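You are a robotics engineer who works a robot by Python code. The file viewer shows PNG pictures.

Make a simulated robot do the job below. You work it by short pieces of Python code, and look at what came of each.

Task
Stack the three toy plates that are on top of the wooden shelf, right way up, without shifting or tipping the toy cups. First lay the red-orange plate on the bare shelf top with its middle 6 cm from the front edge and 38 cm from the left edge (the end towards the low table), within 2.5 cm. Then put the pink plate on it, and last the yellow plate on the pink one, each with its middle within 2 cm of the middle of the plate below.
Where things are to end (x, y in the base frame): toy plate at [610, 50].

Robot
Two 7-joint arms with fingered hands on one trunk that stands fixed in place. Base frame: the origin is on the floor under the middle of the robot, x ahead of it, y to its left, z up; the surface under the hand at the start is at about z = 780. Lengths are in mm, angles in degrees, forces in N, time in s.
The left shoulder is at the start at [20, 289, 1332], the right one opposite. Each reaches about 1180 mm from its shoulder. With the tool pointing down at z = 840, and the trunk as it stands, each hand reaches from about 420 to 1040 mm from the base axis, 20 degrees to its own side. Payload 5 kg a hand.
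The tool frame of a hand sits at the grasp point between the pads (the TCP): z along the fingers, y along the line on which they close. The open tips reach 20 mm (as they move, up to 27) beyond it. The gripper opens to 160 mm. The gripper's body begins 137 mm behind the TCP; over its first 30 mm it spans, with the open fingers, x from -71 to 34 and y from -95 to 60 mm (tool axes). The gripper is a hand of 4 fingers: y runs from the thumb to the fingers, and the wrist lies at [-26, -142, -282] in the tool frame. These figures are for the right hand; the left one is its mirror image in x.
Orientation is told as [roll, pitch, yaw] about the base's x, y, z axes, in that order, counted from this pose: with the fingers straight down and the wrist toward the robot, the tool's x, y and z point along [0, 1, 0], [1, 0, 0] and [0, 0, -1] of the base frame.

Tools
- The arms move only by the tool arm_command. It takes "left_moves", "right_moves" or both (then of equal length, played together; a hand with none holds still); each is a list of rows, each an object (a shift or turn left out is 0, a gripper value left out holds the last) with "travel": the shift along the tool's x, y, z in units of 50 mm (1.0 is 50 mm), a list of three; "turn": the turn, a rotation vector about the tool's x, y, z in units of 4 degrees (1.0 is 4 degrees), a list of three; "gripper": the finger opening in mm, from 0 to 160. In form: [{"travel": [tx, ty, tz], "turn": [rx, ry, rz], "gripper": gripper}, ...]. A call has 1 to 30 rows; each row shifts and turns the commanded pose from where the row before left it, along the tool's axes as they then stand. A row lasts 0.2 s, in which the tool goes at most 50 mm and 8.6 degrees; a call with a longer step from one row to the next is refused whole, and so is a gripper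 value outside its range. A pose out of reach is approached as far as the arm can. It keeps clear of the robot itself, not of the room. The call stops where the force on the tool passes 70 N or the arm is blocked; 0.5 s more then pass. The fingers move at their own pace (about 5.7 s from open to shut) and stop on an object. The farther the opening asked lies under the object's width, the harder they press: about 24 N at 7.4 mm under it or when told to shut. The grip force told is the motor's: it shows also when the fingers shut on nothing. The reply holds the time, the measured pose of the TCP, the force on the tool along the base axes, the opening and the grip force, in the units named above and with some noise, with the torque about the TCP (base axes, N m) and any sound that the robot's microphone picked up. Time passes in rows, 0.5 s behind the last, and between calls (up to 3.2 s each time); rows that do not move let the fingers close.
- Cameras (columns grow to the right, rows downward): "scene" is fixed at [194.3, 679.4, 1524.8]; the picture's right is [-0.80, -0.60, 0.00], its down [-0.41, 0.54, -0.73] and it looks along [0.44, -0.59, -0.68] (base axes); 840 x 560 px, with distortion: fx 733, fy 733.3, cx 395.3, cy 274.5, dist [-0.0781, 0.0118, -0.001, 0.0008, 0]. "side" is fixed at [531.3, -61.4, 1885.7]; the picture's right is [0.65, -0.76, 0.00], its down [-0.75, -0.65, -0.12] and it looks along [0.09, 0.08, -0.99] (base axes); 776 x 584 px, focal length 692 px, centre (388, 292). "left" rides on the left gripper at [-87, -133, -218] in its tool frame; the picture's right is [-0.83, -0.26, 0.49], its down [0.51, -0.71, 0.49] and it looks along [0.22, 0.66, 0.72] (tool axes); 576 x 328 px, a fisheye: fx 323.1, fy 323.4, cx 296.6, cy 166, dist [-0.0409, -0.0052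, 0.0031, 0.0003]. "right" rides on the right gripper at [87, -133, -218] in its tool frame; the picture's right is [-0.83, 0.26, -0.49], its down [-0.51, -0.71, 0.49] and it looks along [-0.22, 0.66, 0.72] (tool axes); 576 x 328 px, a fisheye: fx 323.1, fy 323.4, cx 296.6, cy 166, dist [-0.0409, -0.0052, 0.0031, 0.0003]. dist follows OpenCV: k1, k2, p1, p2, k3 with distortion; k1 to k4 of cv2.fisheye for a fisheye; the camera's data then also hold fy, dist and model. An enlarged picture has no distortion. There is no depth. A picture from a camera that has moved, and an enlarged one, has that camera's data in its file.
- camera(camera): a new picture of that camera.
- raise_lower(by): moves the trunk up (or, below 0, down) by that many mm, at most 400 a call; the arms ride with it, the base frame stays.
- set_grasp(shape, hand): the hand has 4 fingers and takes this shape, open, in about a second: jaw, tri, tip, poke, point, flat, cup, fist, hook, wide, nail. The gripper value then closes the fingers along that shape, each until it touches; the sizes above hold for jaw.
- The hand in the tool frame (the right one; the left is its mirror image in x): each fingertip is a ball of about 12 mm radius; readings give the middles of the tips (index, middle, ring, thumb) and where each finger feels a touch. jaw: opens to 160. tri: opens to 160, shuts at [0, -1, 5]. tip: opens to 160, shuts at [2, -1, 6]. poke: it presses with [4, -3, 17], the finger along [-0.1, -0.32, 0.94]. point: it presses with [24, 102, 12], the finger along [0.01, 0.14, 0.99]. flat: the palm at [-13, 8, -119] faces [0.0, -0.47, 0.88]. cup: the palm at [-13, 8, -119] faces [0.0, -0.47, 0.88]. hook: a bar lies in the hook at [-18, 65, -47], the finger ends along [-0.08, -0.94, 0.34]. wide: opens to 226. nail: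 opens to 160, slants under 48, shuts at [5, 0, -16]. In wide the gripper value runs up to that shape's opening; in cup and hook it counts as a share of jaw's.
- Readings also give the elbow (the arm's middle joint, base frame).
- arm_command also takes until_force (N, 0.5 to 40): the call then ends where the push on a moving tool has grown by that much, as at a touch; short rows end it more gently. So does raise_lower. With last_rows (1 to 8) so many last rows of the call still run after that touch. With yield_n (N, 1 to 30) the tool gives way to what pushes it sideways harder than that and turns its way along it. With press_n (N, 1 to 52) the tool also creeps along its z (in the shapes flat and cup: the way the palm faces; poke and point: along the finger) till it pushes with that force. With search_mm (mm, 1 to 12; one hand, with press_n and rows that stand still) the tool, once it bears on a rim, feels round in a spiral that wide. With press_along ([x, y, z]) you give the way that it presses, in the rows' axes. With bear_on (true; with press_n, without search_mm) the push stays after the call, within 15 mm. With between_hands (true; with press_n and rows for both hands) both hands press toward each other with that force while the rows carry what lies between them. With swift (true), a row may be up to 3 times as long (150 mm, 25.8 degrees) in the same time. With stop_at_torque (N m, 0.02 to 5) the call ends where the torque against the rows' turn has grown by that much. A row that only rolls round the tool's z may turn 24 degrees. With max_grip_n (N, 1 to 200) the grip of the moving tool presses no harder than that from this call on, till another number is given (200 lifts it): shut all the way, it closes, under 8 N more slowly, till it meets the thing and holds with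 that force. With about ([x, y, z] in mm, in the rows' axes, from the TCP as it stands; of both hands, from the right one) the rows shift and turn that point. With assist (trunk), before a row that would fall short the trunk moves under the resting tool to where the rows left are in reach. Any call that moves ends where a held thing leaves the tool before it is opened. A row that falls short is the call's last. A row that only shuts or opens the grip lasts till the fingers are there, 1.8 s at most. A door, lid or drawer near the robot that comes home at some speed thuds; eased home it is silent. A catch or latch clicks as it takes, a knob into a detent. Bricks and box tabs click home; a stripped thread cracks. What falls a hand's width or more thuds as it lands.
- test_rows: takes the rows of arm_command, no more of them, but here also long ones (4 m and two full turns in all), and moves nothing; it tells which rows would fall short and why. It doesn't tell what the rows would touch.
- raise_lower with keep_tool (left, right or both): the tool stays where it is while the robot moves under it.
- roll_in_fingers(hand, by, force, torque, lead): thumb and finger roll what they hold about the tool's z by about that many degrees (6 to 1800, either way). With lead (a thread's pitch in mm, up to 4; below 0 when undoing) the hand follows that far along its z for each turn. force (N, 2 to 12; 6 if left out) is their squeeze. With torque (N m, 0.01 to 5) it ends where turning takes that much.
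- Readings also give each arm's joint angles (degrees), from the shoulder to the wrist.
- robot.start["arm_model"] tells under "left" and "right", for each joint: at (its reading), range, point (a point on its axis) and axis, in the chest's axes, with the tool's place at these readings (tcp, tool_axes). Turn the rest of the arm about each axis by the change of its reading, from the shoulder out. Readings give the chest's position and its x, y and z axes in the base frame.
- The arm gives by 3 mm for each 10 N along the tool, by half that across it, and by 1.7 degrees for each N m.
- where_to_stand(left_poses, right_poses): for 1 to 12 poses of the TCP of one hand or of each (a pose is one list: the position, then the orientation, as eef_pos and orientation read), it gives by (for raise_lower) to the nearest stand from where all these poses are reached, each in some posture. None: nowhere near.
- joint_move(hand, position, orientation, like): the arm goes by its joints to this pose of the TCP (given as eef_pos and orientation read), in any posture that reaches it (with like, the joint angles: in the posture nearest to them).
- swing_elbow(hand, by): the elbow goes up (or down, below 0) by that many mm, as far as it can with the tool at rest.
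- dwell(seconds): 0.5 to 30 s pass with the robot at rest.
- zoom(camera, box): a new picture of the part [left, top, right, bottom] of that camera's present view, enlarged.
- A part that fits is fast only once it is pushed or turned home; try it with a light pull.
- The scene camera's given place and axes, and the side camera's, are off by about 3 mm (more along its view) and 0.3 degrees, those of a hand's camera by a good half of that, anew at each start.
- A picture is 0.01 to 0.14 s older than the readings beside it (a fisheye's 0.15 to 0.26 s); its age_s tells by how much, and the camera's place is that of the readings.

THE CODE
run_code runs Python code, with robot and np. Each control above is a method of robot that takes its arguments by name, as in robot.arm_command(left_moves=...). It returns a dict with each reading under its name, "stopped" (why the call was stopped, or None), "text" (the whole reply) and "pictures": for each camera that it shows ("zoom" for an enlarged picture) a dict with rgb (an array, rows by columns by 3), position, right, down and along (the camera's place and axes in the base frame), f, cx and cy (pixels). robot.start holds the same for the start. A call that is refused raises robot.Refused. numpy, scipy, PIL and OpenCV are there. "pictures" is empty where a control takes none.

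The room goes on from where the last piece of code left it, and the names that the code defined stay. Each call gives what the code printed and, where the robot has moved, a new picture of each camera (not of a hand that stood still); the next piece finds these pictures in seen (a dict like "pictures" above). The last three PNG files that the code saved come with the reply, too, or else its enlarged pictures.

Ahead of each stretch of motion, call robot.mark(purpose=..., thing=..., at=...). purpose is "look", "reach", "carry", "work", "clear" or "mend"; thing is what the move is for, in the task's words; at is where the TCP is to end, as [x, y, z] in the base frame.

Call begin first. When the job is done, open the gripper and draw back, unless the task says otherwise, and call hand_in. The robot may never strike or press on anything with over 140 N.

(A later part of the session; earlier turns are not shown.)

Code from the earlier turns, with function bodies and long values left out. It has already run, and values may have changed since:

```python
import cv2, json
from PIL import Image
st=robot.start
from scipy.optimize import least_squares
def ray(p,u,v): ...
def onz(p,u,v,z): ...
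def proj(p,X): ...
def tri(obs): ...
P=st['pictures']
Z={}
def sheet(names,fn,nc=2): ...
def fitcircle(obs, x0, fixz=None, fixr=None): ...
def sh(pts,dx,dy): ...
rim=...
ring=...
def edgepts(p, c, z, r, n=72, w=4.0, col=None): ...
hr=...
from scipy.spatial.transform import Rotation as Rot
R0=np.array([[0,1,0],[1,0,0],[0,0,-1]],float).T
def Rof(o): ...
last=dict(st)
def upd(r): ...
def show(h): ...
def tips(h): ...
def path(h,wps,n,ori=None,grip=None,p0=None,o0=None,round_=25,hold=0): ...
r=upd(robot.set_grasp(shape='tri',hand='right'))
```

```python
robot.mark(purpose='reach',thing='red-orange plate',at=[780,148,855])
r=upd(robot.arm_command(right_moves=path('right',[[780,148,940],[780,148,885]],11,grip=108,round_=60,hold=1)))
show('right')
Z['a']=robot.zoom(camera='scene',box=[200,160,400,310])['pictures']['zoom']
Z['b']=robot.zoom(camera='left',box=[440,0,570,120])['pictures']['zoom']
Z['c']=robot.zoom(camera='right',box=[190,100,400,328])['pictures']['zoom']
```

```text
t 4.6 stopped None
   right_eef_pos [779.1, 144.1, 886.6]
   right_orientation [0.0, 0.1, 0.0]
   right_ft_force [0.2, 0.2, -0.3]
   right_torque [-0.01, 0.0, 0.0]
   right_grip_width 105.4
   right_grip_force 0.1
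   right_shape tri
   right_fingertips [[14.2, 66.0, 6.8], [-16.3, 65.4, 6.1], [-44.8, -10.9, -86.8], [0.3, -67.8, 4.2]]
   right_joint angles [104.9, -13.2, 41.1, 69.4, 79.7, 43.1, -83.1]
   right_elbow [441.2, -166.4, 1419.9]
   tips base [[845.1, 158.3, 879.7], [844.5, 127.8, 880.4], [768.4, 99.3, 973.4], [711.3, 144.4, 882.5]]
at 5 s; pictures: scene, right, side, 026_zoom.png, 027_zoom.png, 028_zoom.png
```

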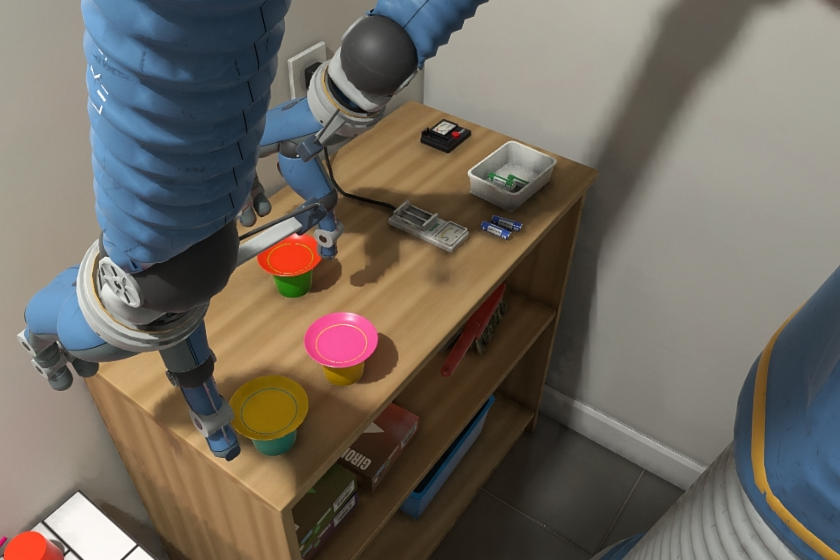

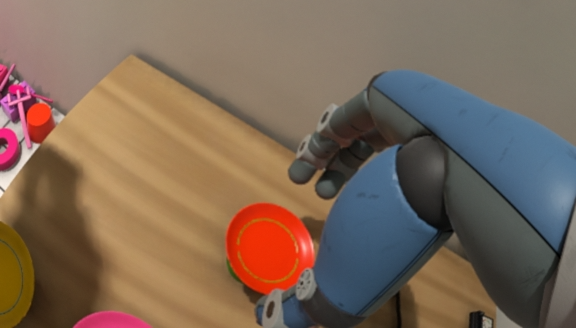

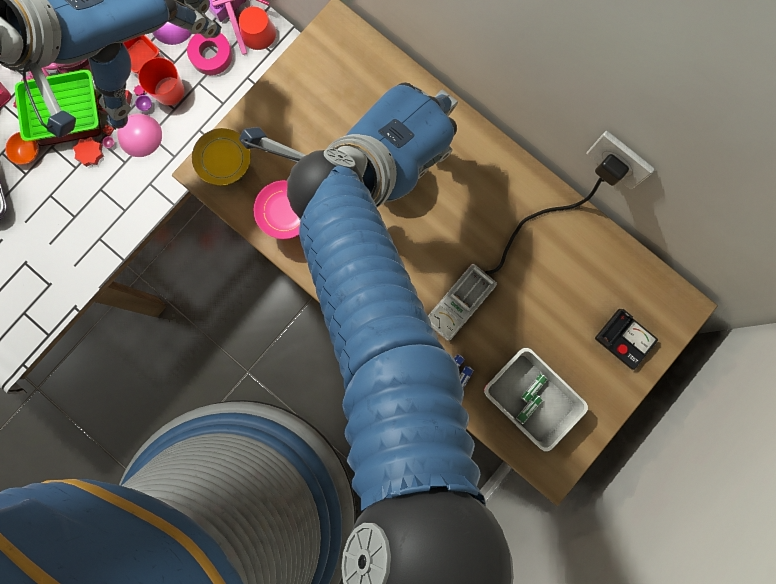

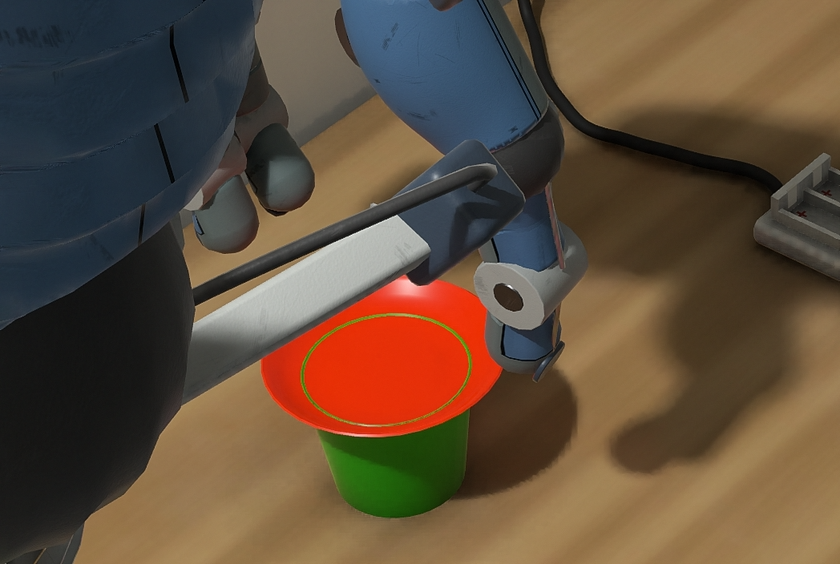

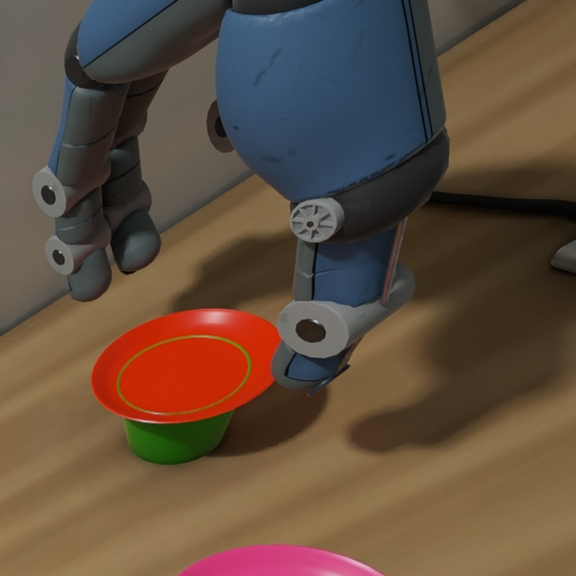

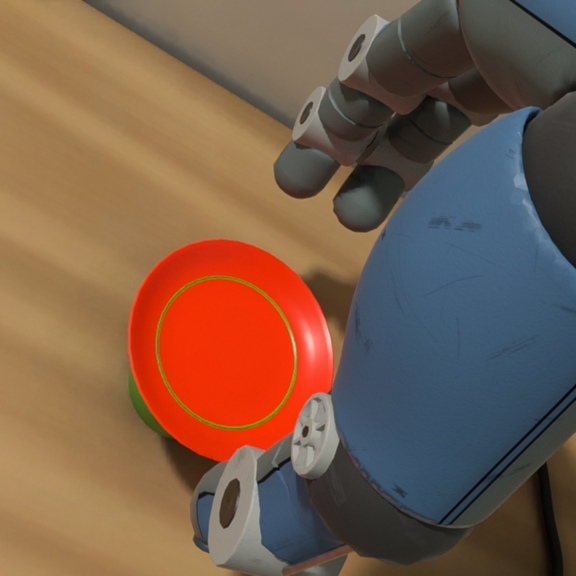

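```python
print(r['text'])
rr=robot.camera(camera='right'); print(rr['text'])
e=edgepts(Z['c'],[780,148],842,46)
def robustfit(obs,x0,**kw):
    x,s=fitcircle(obs,x0,**kw)
    z=kw.get('fixz') or x[2]; rad=kw.get('fixr') or x[3]
    o2=[]
    for p,pts in obs:
        W=onz(p,pts[:,0],pts[:,1],z); d=np.abs(np.linalg.norm(W[:,:2]-x[:2],axis=1)-rad)
        o2.append((p,pts[d<max(0.6,2*np.median(d))]))
    return fitcircle(o2,x,**kw),[len(q) for _,q in o2]
print('R cam r=46',robustfit([(Z['c'],e)],[780,148,842,46],fixr=46))
eb=edgepts(Z['b'],[780,148],840,46); e0=edgepts(Z['rR'],[780,148],842,46)
print('L cam r=46',robustfit([(Z['b'],eb)],[780,148,842,46],fixr=46))
print('R+R0',robustfit([(Z['c'],e),(Z['rR'],e0)],[780,148,842,46]))
print('R+L',robustfit([(Z['c'],e),(Z['b'],eb)],[780,148,842,46]))
def overlay(p,h,fn=None,circ=[]):
    im=p['rgb'].copy()
    for T in tips(h):
        uv=proj(p,T)[0]; d=(T-p['position'])@p['along']
        cv2.circle(im,(int(round(uv[0])),int(round(uv[1]))),int(round(12*p['f']/d)),(0,255,255),1,cv2.LINE_AA)
        cv2.circle(im,(int(round(uv[0])),int(round(uv[1]))),2,(0,255,255),-1)
    for c in circ:
        a=np.linspace(0,2*np.pi,90); X=np.stack([c[0]+c[3]*np.cos(a),c[1]+c[3]*np.sin(a),0*a+c[2]],-1)
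        cv2.polylines(im,[proj(p,X).round().astype(np.int32)],True,(255,255,255),1,cv2.LINE_AA)
    if fn: Image.fromarray(im).save(fn)
    return im
for k in 'abc': overlay(Z[k],'right',k+'.png')
print('idx tip',tri([(Z['a'],227,222),(Z['b'],90,281),(Z['c'],301,172)]))
print('charger',onz(seen['side'],[473,428,447,497],[264,317,340,283],795).round(0))
```

```text
time: 4.6
left_eef_pos: [652.0, 465.1, 951.1]
left_orientation: [-0.1, 0.1, -0.1]
left_ft_force: [0.6, 0.3, 0.5]
left_torque: [0.02, -0.01, 0.0]
left_grip_width: 159.8
left_grip_force: 0.0
left_shape: jaw
left_fingertips: [[-10.8, 90.0, 4.9], [18.9, 91.8, 5.7], [48.2, 93.3, 0.7], [0.3, -92.6, 2.5]]
left_joint angles: [138.0, 23.9, -10.8, 114.1, -23.9, 15.6, -2.3]
left_elbow: [314.3, 478.0, 1610.5]
right_eef_pos: [779.1, 144.1, 886.6]
right_orientation: [0.0, 0.1, 0.0]
right_ft_force: [0.2, 0.2, -0.3]
right_torque: [-0.01, 0.0, 0.0]
right_grip_width: 105.4
right_grip_force: 0.1
right_shape: tri
right_fingertips: [[14.2, 66.0, 6.8], [-16.3, 65.4, 6.1], [-44.8, -10.9, -86.8], [0.3, -67.8, 4.2]]
right_joint angles: [104.9, -13.2, 41.1, 69.4, 79.7, 43.1, -83.1]
right_elbow: [441.2, -166.4, 1419.9]
right joints allow a turn about the tool's z of: [40.0, -30.0]
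trunk travel left (down, up): [-334.0, 356.0]
chest position: [11.1, 5.6, 1331.5]
chest axes: [[1.0, 0.0, -0.0083], [0.0, 1.0, -0.0036], [0.0083, 0.0036, 1.0]]
taken
R cam r=46 ((array([779.5, 147.8, 843.4,  46. ]), np.float64(0.14)), [56])
L cam r=46 ((array([778.8, 149.3, 841.7,  46. ]), np.float64(0.17)), [61])
R+R0 ((array([779.4, 148.1, 843.9,  45.8]), np.float64(0.16)), [56, 72])
R+L ((array([782.9, 145.8, 836.6,  46.9]), np.float64(0.27)), [55, 60])
idx tip (array([845.00223289, 158.40033227, 881.02991867]), [np.float64(3.6), np.float64(2.9), np.float64(1.0)])
charger [[755. -49. 795.]
 [643. -49. 795.]
 [635. -95. 795.]
 [756. -97. 795.]]
at 5 s; pictures: a.png, b.png, c.png
```

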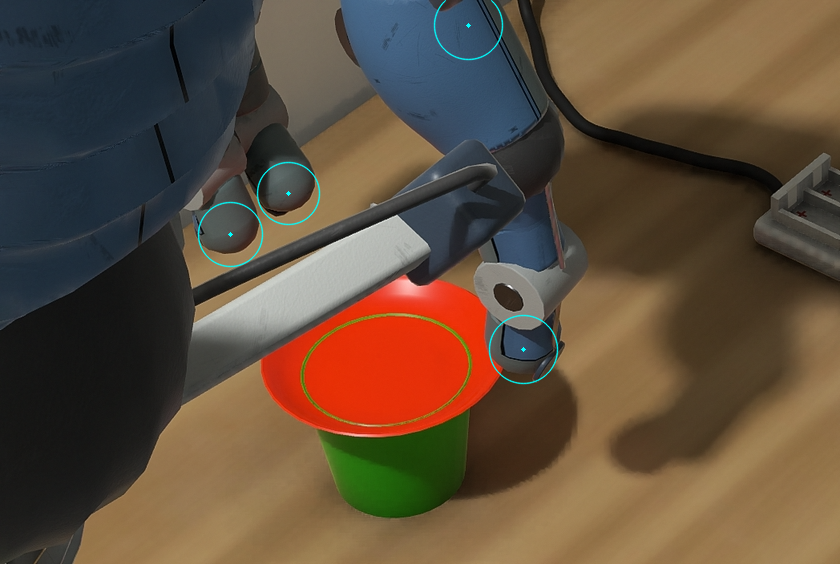

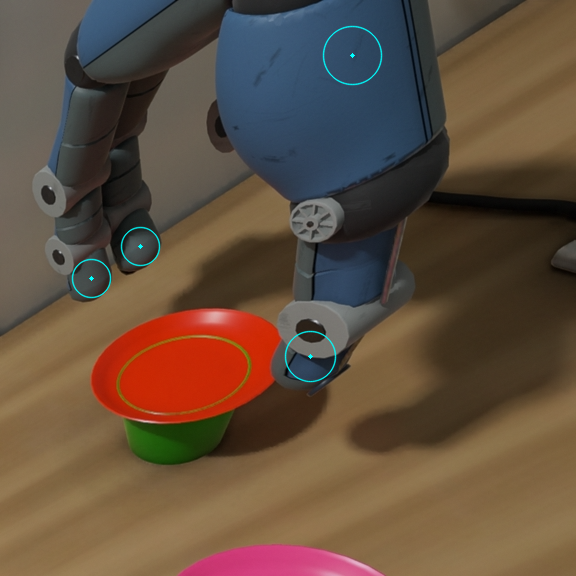

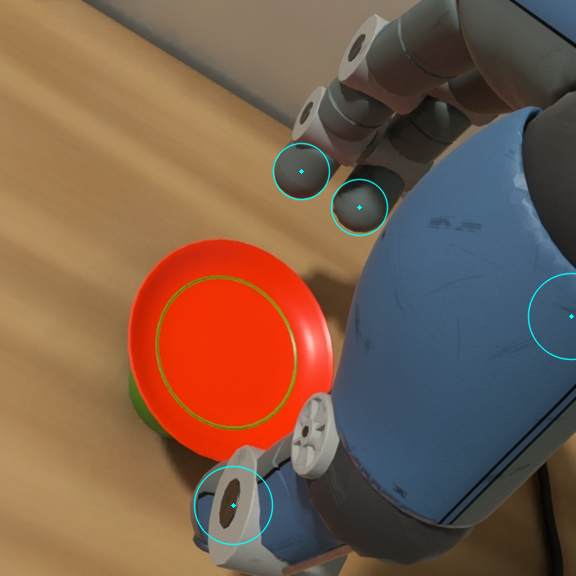

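```python
robot.mark(purpose='reach',thing='red-orange plate',at=[779,148,849.5])
r=upd(robot.arm_command(right_moves=path('right',[[779,148,849.5]],5)))
show('right')
Z['a']=robot.zoom(camera='scene',box=[220,200,360,310])['pictures']['zoom']
Z['b']=robot.zoom(camera='left',box=[450,20,570,120])['pictures']['zoom']
Z['c']=robot.zoom(camera='right',box=[190,120,400,328])['pictures']['zoom']
print('R cam r=46',robustfit([(Z['c'],edgepts(Z['c'],[779.5,148],843.5,46,w=3))],[780,148,842,46],fixr=46))
```

```text
t 6.1 stopped None
   right_eef_pos [778.9, 148.7, 850.4]
   right_orientation [0.0, 0.2, 0.0]
   right_ft_force [-0.9, -0.5, -0.3]
   right_torque [0.03, -0.04, 0.01]
   right_grip_width 105.4
   right_grip_force 0.0
   right_shape tri
   right_fingertips [[14.2, 66.0, 6.8], [-16.3, 65.4, 6.1], [-44.8, -10.9, -86.8], [0.3, -67.8, 4.2]]
   right_joint angles [101.3, -14.6, 39.5, 66.6, 77.8, 42.2, -81.6]
   right_elbow [443.7, -153.2, 1391.8]
   tips base [[844.9, 162.9, 843.4], [844.3, 132.4, 844.1], [768.3, 103.9, 937.2], [711.1, 149.0, 846.4]]
R cam r=46 ((array([777.1, 149.4, 844.4,  46. ]), np.float64(0.42)), [50])
at 6 s; pictures: scene, right, side, 032_zoom.png, 033_zoom.png, 034_zoom.png
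```

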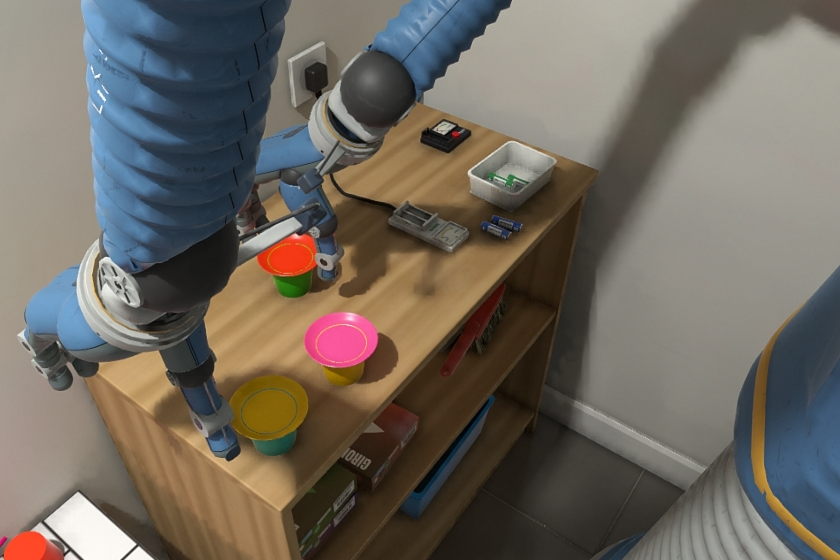

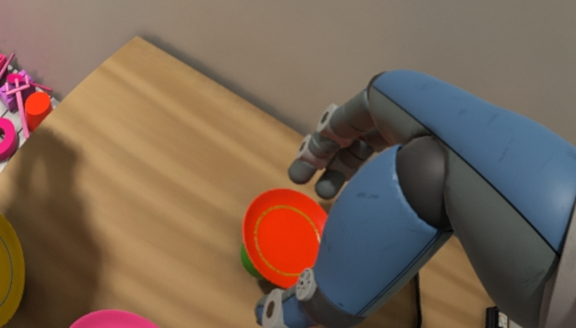

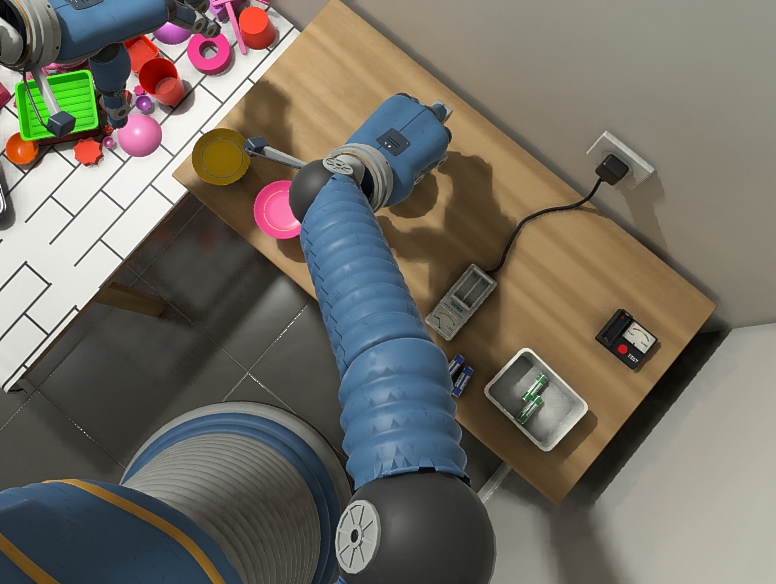

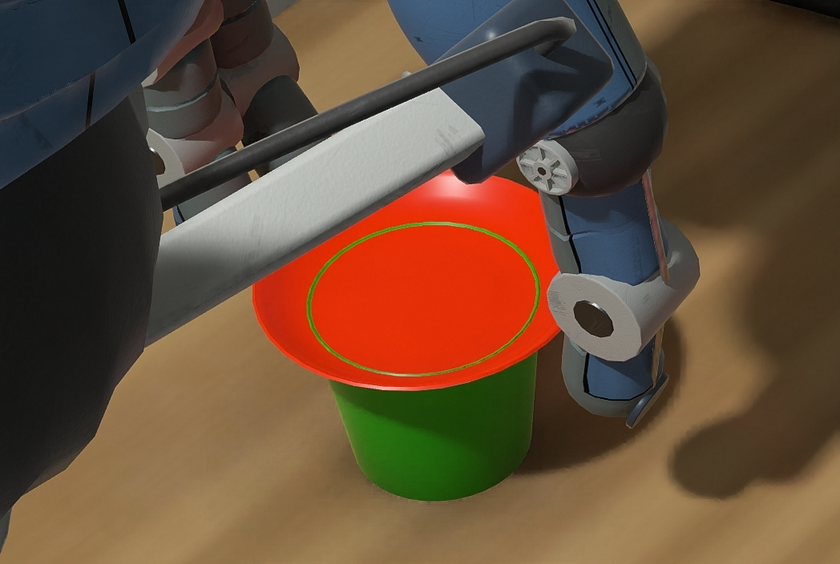

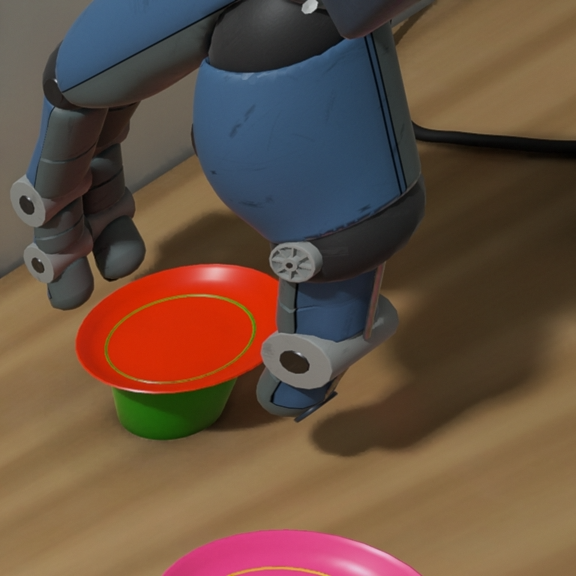

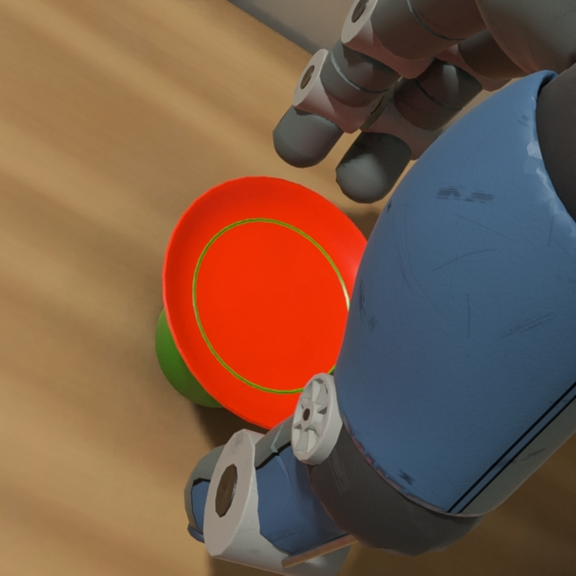

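```python
from scipy.ndimage import map_coordinates, gaussian_filter1d
def iscol(px,col):
    px=np.atleast_2d(px); h=cv2.cvtColor(np.clip(px,0,255).astype(np.uint8).reshape(-1,1,3),cv2.COLOR_RGB2HSV).reshape(-1,3).astype(int)
    H,S,V=h.T
    if col=='r': return ((H<10)|(H>176))&(S>170)&(V>70)
    if col=='p': return (H>155)&(H<176)&(S>110)&(V>70)
    if col=='y': return (H>17)&(H<32)&(S>195)&(V>50)
def rimpts(p,c,z,col,r=46,w=5,n=120):
    im=p['rgb'].astype(float); out=[]
    for a in np.linspace(0,2*np.pi,n,endpoint=False):
        rr=np.linspace(r-w,r+w,101)
        uv=proj(p,np.stack([c[0]+rr*np.cos(a),c[1]+rr*np.sin(a),np.full_like(rr,z)],-1))
        if uv.min()<1 or uv[:,0].max()>im.shape[1]-2 or uv[:,1].max()>im.shape[0]-2: continue
        prof=np.stack([map_coordinates(im[...,k],[uv[:,1],uv[:,0]],order=1) for k in range(3)],-1)
        if not iscol(prof[:8],col).all() or iscol(prof[-8:],col).any(): continue
        g=np.linalg.norm(gaussian_filter1d(prof,2,axis=0,order=1),axis=1); i=np.argmax(g)
        if 8<i<93: out.append(uv[i])
    return np.array(out)
def ringpts(p,c,z,col,r=31.7,w=5,n=120):
    im=p['rgb'].astype(float); out=[]
    for a in np.linspace(0,2*np.pi,n,endpoint=False):
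        rr=np.linspace(r-w,r+w,101)
        uv=proj(p,np.stack([c[0]+rr*np.cos(a),c[1]+rr*np.sin(a),np.full_like(rr,z)],-1))
        if uv.min()<1 or uv[:,0].max()>im.shape[1]-2 or uv[:,1].max()>im.shape[0]-2: continue
        prof=np.stack([map_coordinates(im[...,k],[uv[:,1],uv[:,0]],order=1) for k in range(3)],-1)
        if not (iscol(prof[:5],col).all() and iscol(prof[-5:],col).all()): continue
        d=gaussian_filter1d(np.linalg.norm(prof-np.median(prof,axis=0),axis=1),3); i=np.argmax(d)
        if 8<i<93 and d[i]>20: out.append(uv[i])
    return np.array(out)
def platefit(pics,c,col,tilt=False,fixz=None,it=2):
    x=np.array(list(c)+[0,0],float)
    for _ in range(it):
        obs=[]
        for p in pics:
            obs+=[(p,rimpts(p,x,x[2],col),46.0,0),(p,ringpts(p,x,x[2]-7.8,col),31.7,7.8)]
        obs=[(p,ray(p,q[:,0],q[:,1]),r_,dz) for p,q,r_,dz in obs if len(q)>2]
        def res(x):
            nrm=np.array([x[3]/57.3,x[4]/57.3,1]) if tilt else np.array([0,0,1.]); nrm/=np.linalg.norm(nrm)
            cc=np.array([x[0],x[1],x[2] if fixz is None else fixz]); o=[]
            for p,d,r_,dz in obs:
                c0=cc-dz*nrm; t=((c0-p['position'])@nrm)/(d@nrm)
                o.append(np.linalg.norm(p['position']+d*t[:,None]-c0,axis=1)-r_)
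            return np.concatenate(o)
        x=least_squares(res,x,loss='soft_l1',f_scale=0.5).x
        s=least_squares(res,x,loss='cauchy',f_scale=0.3); x=s.x
        if fixz is not None: x[2]=fixz
        if not tilt: x[3:]=0
    return x.round(1).tolist(),round(float(np.median(np.abs(s.fun))),2),[len(o[1]) for o in obs]
for i in range(3):
    zc=robot.zoom(camera='right',box=[190,120,400,328])['pictures']['zoom']
    print(zc['position'],platefit([zc],[779,148,843.5],'r'),platefit([zc],[779,148,843.5],'r',fixz=843.5))
print('scene',platefit([Z['a']],[780,147,845],'r'),platefit([Z['rc']],[780,147,845],'r'))
print('left',platefit([Z['b']],[780,147,841],'r'),platefit([Z['rL']],[780,147,841],'r'))
print('R0',platefit([Z['rR']],[780,147,843],'r'))
overlay(zc,'right','c.png',[[779.5,148,843.5,46]]);
```

```text
[ 646.2  236.7 1066.9] ([778.5, 149.2, 842.2, 0.0, 0.0], 0.11, [77, 87]) ([777.7, 149.4, 843.5, 0.0, 0.0], 0.1, [77, 86])
[ 646.2  236.7 1066.9] ([778.5, 149.2, 842.2, 0.0, 0.0], 0.1, [77, 87]) ([777.7, 149.4, 843.5, 0.0, 0.0], 0.11, [77, 86])
[ 646.2  236.7 1066.9] ([778.5, 149.1, 842.2, 0.0, 0.0], 0.1, [77, 87]) ([777.7, 149.4, 843.5, 0.0, 0.0], 0.09, [77, 86])
scene ([779.4, 148.5, 847.8, 0.0, 0.0], 0.11, [63, 107]) ([779.3, 148.7, 848.0, 0.0, 0.0], 0.1, [84, 116])
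left ([779.7, 148.6, 840.6, 0.0, 0.0], 0.1, [91, 119]) ([779.5, 148.9, 840.9, 0.0, 0.0], 0.1, [112, 120])
R0 ([780.3, 148.7, 841.2, 0.0, 0.0], 0.09, [120, 120])
at 6 s; pictures: c.png
```

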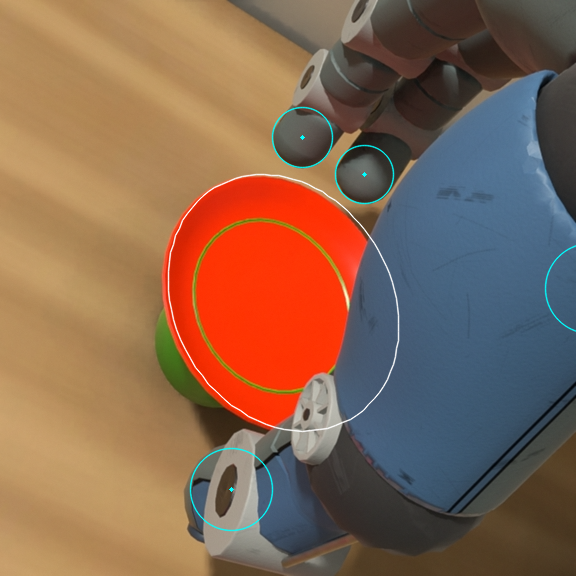

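```python
cup0=dict(r=Z['rc'],p=Z['pc'],y=Z['yc'])
robot.mark(purpose='reach',thing='red-orange plate',at=[778.5,149,848.4])
rows=path('right',[[778.5,149.2,848.4]],1,grip=70)+[{'gripper':70}]
r=upd(robot.arm_command(right_moves=rows,max_grip_n=4))
print(r['text'])
Z['a']=robot.zoom(camera='scene',box=[220,200,360,310])['pictures']['zoom']
Z['b']=robot.zoom(camera='left',box=[450,20,570,120])['pictures']['zoom']
Z['c']=robot.zoom(camera='right',box=[190,120,400,328])['pictures']['zoom']
for k in 'abc': print(platefit([Z[k]],[779,149,dict(a=847,b=841,c=842)[k]],'r',tilt=True))
```

```text
time: 7.2
left_eef_pos: [652.0, 465.2, 951.1]
left_orientation: [-0.1, 0.1, -0.1]
left_ft_force: [0.1, 0.0, -0.2]
left_torque: [-0.01, 0.01, 0.02]
left_grip_width: 159.8
left_grip_force: 0.1
left_shape: jaw
left_fingertips: [[-10.8, 90.0, 4.9], [18.9, 91.8, 5.7], [48.2, 93.3, 0.7], [0.3, -92.6, 2.5]]
left_joint angles: [138.1, 23.9, -10.8, 114.1, -23.9, 15.5, -2.3]
left_elbow: [314.3, 478.0, 1610.5]
right_eef_pos: [777.9, 149.7, 848.8]
right_orientation: [0.0, 0.2, 0.0]
right_ft_force: [-0.2, 0.7, 1.8]
right_torque: [0.03, 0.05, -0.01]
right_grip_width: 83.9
right_grip_force: 3.8
right_shape: tri
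right_fingertips: [[15.6, 53.1, 6.0], [-16.6, 54.9, 6.5], [-44.6, -9.9, -93.7], [-0.6, -55.6, 5.6]]
right_touch: [[10.9, 44.7, 6.5], [-11.3, 43.6, 6.0], -, [0.2, -43.1, 7.0]]
right_joint angles: [100.5, -13.9, 40.9, 66.6, 76.4, 43.2, -81.8]
right_elbow: [446.3, -159.7, 1383.6]
right joints allow a turn about the tool's z of: [40.0, -30.0]
trunk travel left (down, up): [-334.0, 356.0]
chest position: [11.0, 5.7, 1331.1]
chest axes: [[1.0, 0.0, -0.0082], [0.0, 1.0, -0.0037], [0.0082, 0.0037, 1.0]]
([782.3, 146.6, 845.1, -0.1, 0.4], 0.05, [47, 93])
([781.0, 148.4, 839.8, -0.0, 0.3], 0.1, [82, 102])
([778.8, 147.9, 843.0, -0.1, 0.2], 0.09, [67, 81])
at 7 s; pictures: scene, right, side, 040_zoom.png, 041_zoom.png, 042_zoom.png
```

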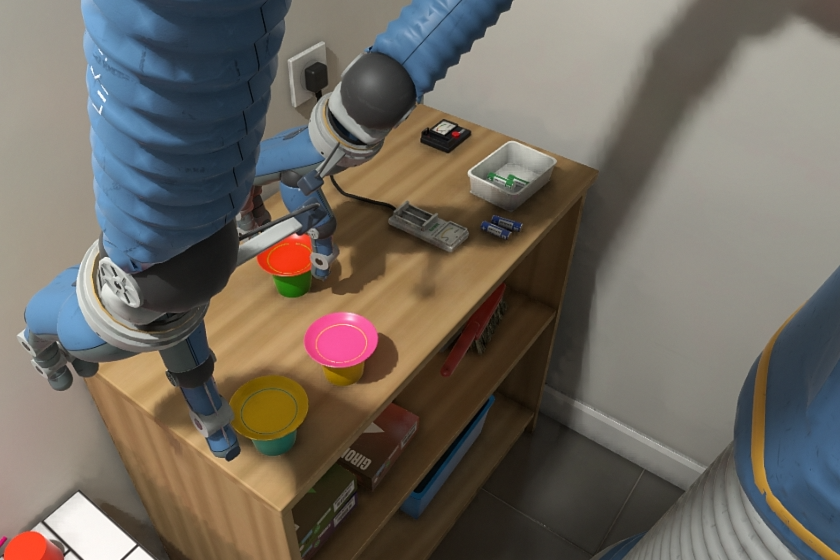

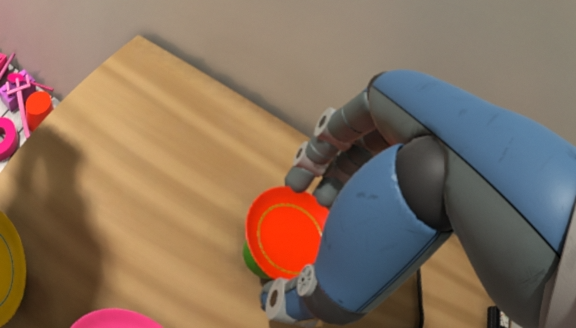

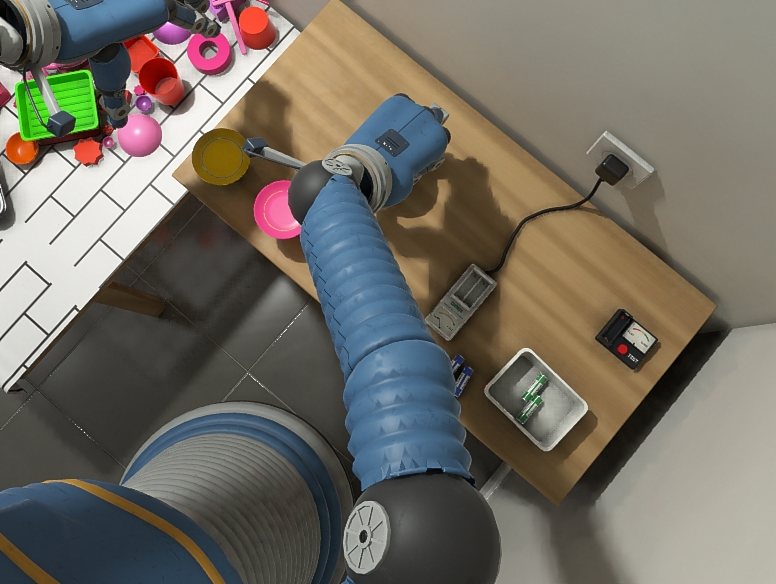

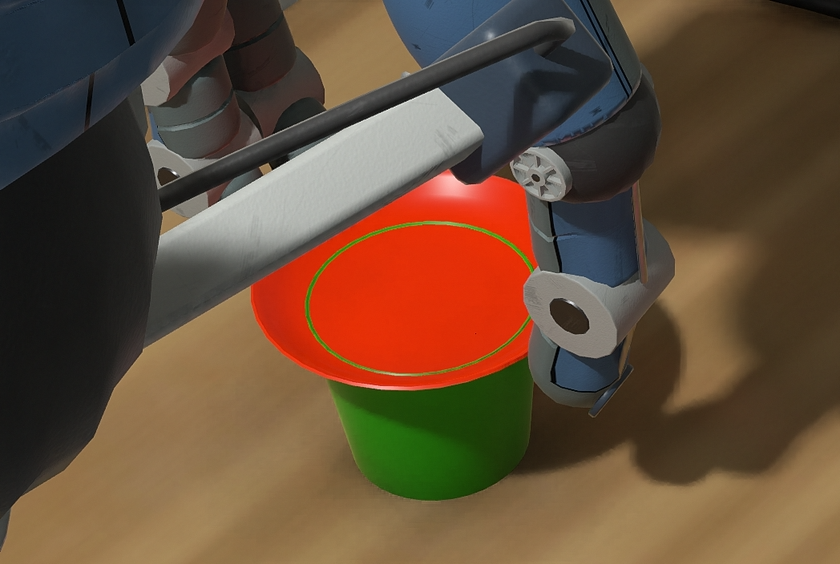

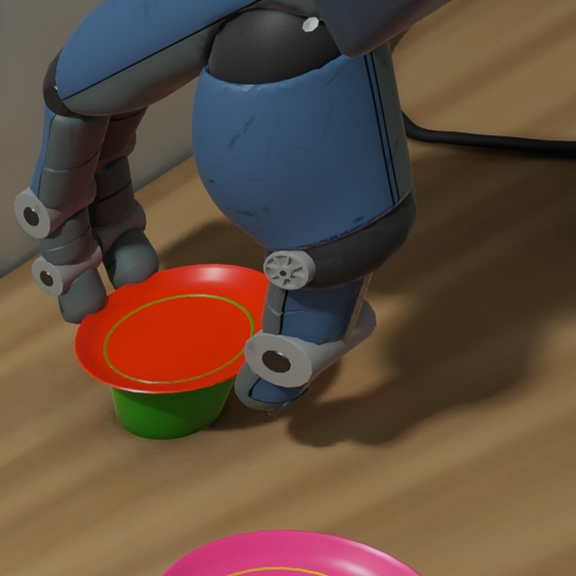

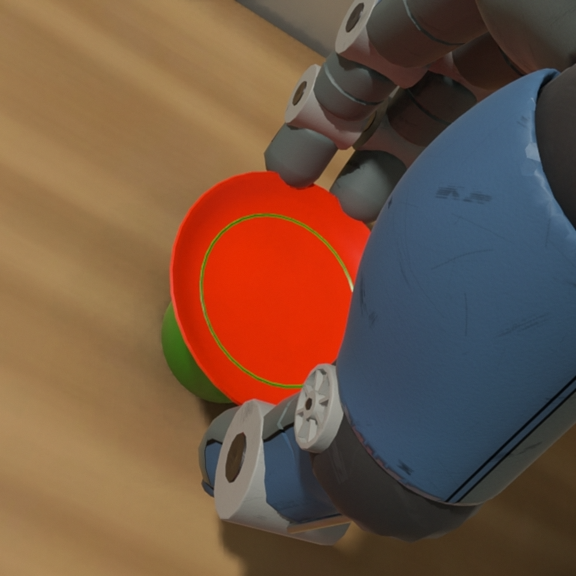

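```python
robot.mark(purpose='carry',thing='red-orange plate',at=[610,49,797])
p=np.array(last['right_eef_pos'])
lift=[{'travel':[0,0,-d/50]} for d in (2,5,9)]
def path2(h,wps,steps,p0,round_=25,grip=None):
    # like path, with given relative step lengths
    pts=[np.array(p0,float)]+[np.array(w,float) for w in wps]; dense=[pts[0]]
    for i in range(1,len(pts)-1):
        a,b,c=pts[i-1],pts[i],pts[i+1]; la,lc=np.linalg.norm(b-a),np.linalg.norm(c-b)
        ra=min(round_,la*(0.9 if i==1 else 0.5)); rc=min(round_,lc*(0.9 if i==len(pts)-2 else 0.5))
        s,e=b+(a-b)/la*ra,b+(c-b)/lc*rc
        for t in np.linspace(0,1,15): dense.append((1-t)**2*s+2*t*(1-t)*b+t*t*e)
    dense.append(pts[-1]); dense=np.array(dense)
    L=np.r_[0,np.cumsum(np.linalg.norm(np.diff(dense,axis=0),axis=1))]
    s=np.r_[0,np.cumsum(steps)]/np.sum(steps)
    Q=np.stack([np.interp(s*L[-1],L,dense[:,k]) for k in range(3)],-1)
    Ra=Rof(last[h+'_orientation'])
    rows=[{'travel':(Ra.T@d/50).tolist()} for d in np.diff(Q,axis=0)]
    if grip is not None: rows[0]['gripper']=float(grip)
    return rows,Q
rows,Q=path2('right',[[p[0],p[1],892],[610,49,870],[610,49,812]],[14,20,26,30,32,32,30,26,20,14,8,3],p+[0,0,16],round_=45)
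print(Q.round(0))
r=upd(robot.arm_command(right_moves=lift+rows))
show('right')
Z['a']=robot.zoom(camera='scene',box=[220,200,360,310])['pictures']['zoom']
Z['b']=robot.zoom(camera='scene',box=[350,225,490,335])['pictures']['zoom']
Z['c']=robot.zoom(camera='right',box=[190,120,400,328])['pictures']['zoom']
p=np.array(last['right_eef_pos'])
print(platefit([Z['b']],p+[0,0,-3],'r',tilt=True),platefit([Z['c']],p+[0,0,-6],'r',tilt=True))
```

```text
[[778. 150. 865.]
 [775. 148. 878.]
 [761. 139. 887.]
 [739. 126. 887.]
 [713. 111. 884.]
 [686.  95. 880.]
 [659.  78. 876.]
 [634.  63. 871.]
 [617.  53. 855.]
 [611.  49. 837.]
 [610.  49. 823.]
 [610.  49. 815.]
 [610.  49. 812.]]
t 10.8 stopped None
   right_eef_pos [610.1, 49.8, 811.3]
   right_orientation [0.0, 0.2, 0.0]
   right_ft_force [0.2, 1.2, 0.4]
   right_torque [-0.02, 0.0, 0.01]
   right_grip_width 82.6
   right_grip_force 4.6
   right_shape tri
   right_fingertips [[15.6, 53.1, 6.0], [-15.9, 54.3, 6.2], [-44.6, -9.0, -98.2], [-0.6, -55.6, 5.6]]
   right_joint angles [107.0, -6.0, 37.5, 103.7, 49.8, 51.6, -45.9]
   right_elbow [449.8, -220.9, 1434.1]
   right_touch [[10.9, 44.2, 6.5], [-11.9, 43.8, 6.2], None, [0.3, -44.3, 7.5]]
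   tips base [[663.2, 65.4, 805.1], [664.4, 33.9, 804.9], [601.4, 5.2, 909.5], [554.5, 49.2, 805.9]]
([612.9, 46.0, 809.4, -0.6, 1.4], 0.08, [98]) ([616.7, 45.5, 795.1, -2.7, -2.1], 0.1, [67])
at 11 s; pictures: scene, right, side, 045_zoom.png, 046_zoom.png, 047_zoom.png
```

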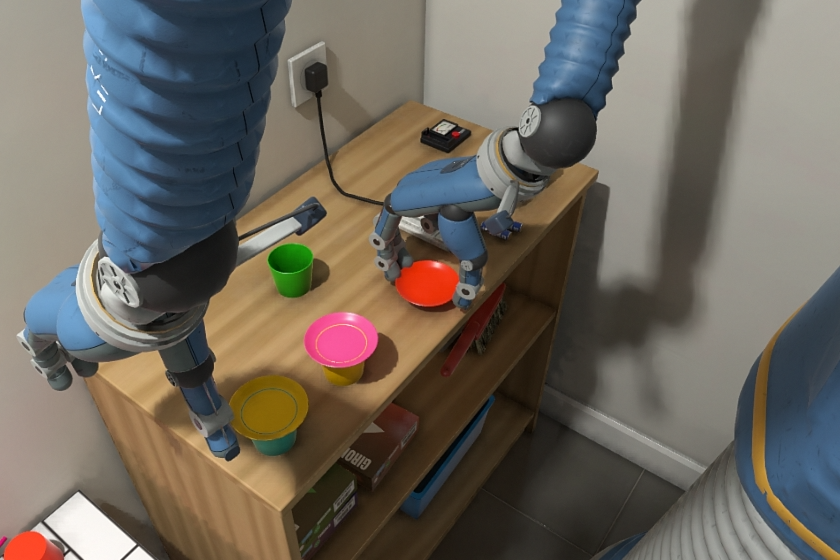

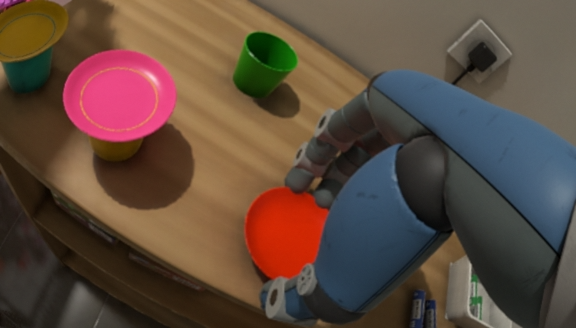

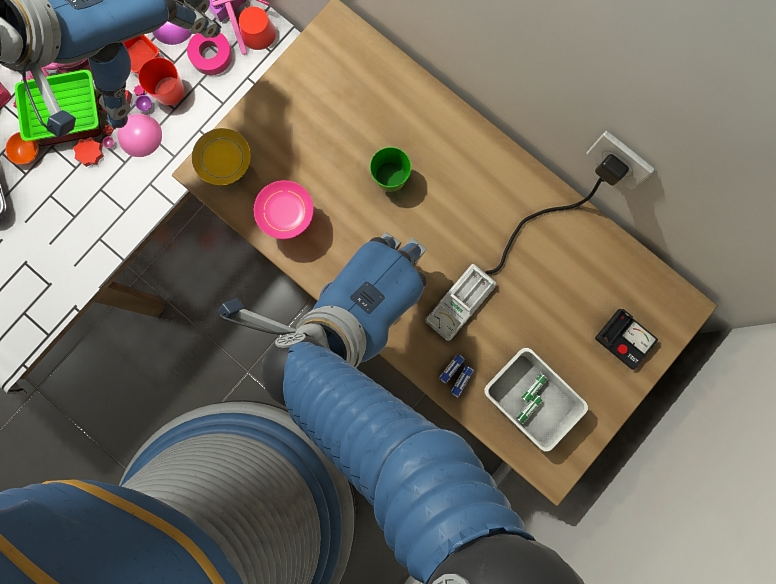

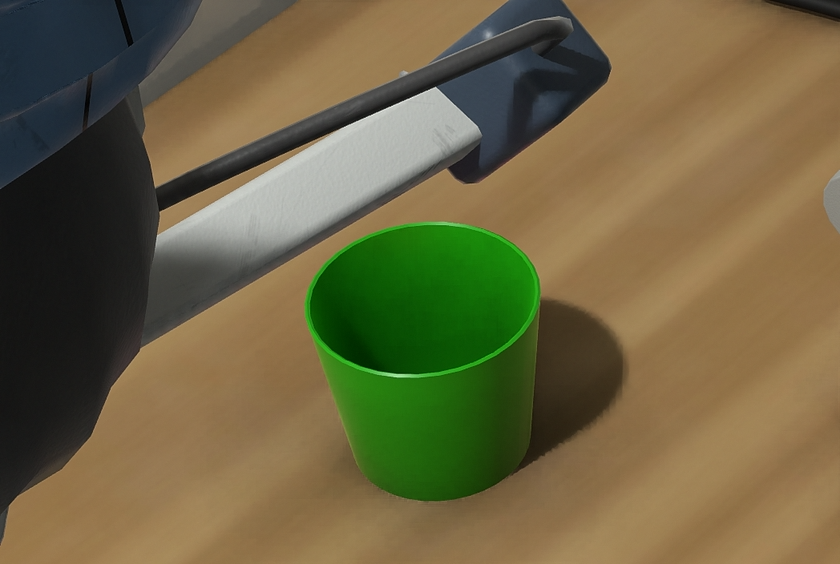

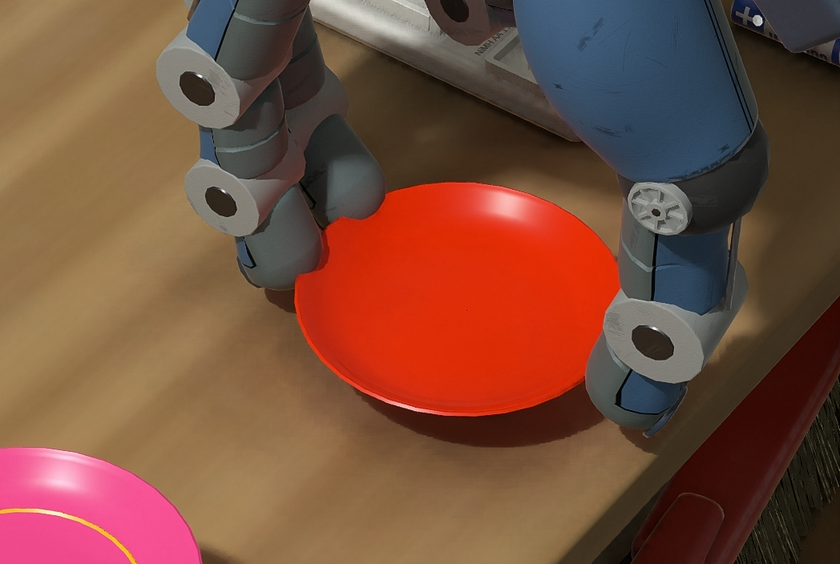

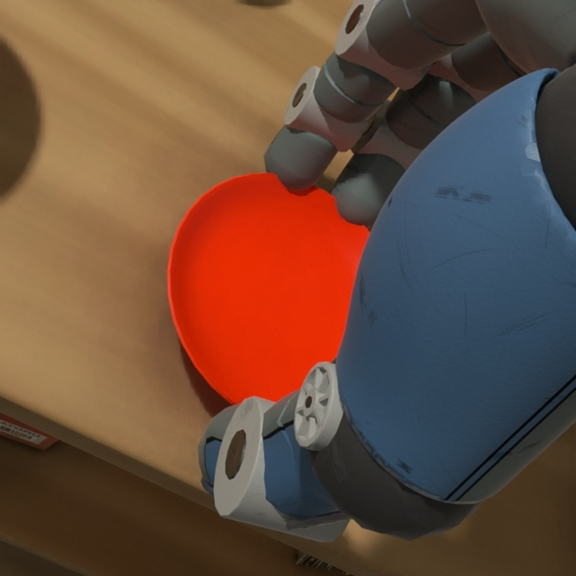

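```python
robot.mark(purpose='carry',thing='red-orange plate',at=[610,50,797])
rows=[{'travel':[0,0,d/50]} for d in (3,3,3,2,1.5,1.5,1.5,1.5,1.5,1.5)]
r=upd(robot.arm_command(right_moves=rows,until_force=2.5))
show('right')
Z['b']=robot.zoom(camera='scene',box=[350,225,490,335])['pictures']['zoom']
Z['c']=robot.zoom(camera='right',box=[190,120,400,328])['pictures']['zoom']
Z['d']=robot.zoom(camera='right',box=[0,0,190,180])['pictures']['zoom']
p=np.array(last['right_eef_pos'])
print(platefit([Z['b']],p+[0,0,-3],'r',tilt=True),platefit([Z['c']],p+[0,0,-6],'r'))
print('pink',platefit([Z['d']],[620,228,843],'p'),platefit([Z['ypL']],[620,228,841],'p'))
```

```text
t 12.5 stopped stopped in row 6 (right hand): the force on the tool changed by as much as was asked; the commanded pose now lies on the row's line, as far along as the tool got
   right_eef_pos [610.0, 49.2, 801.3]
   right_orientation [0.0, 0.1, 0.0]
   right_ft_force [0.7, -0.4, 0.5]
   right_torque [0.02, -0.03, 0.02]
   right_grip_width 82.6
   right_grip_force 3.7
   right_shape tri
   right_fingertips [[15.6, 52.8, 5.5], [-15.9, 54.3, 6.2], [-44.6, -9.0, -98.2], [-0.6, -55.6, 5.6]]
   right_joint angles [105.9, -6.3, 37.0, 103.0, 48.8, 51.8, -45.1]
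   right_elbow [455.0, -220.2, 1425.2]
   right_touch [[10.1, 43.8, 7.1], [-14.5, 44.9, 9.2], None, [0.0, -43.9, 7.5]]
   tips base [[662.8, 64.8, 795.7], [664.3, 33.3, 795.0], [601.2, 4.6, 899.5], [554.4, 48.6, 795.8]]
([612.0, 46.0, 799.7, -0.7, 1.5], 0.08, [95]) ([609.8, 48.0, 797.4, 0.0, 0.0], 0.12, [62])
pink ([619.4, 229.2, 842.3, 0.0, 0.0], 0.1, [120, 108]) ([618.6, 229.3, 841.6, 0.0, 0.0], 0.09, [120, 120])
at 13 s; pictures: scene, right, side, 050_zoom.png, 051_zoom.png, 052_zoom.png
```

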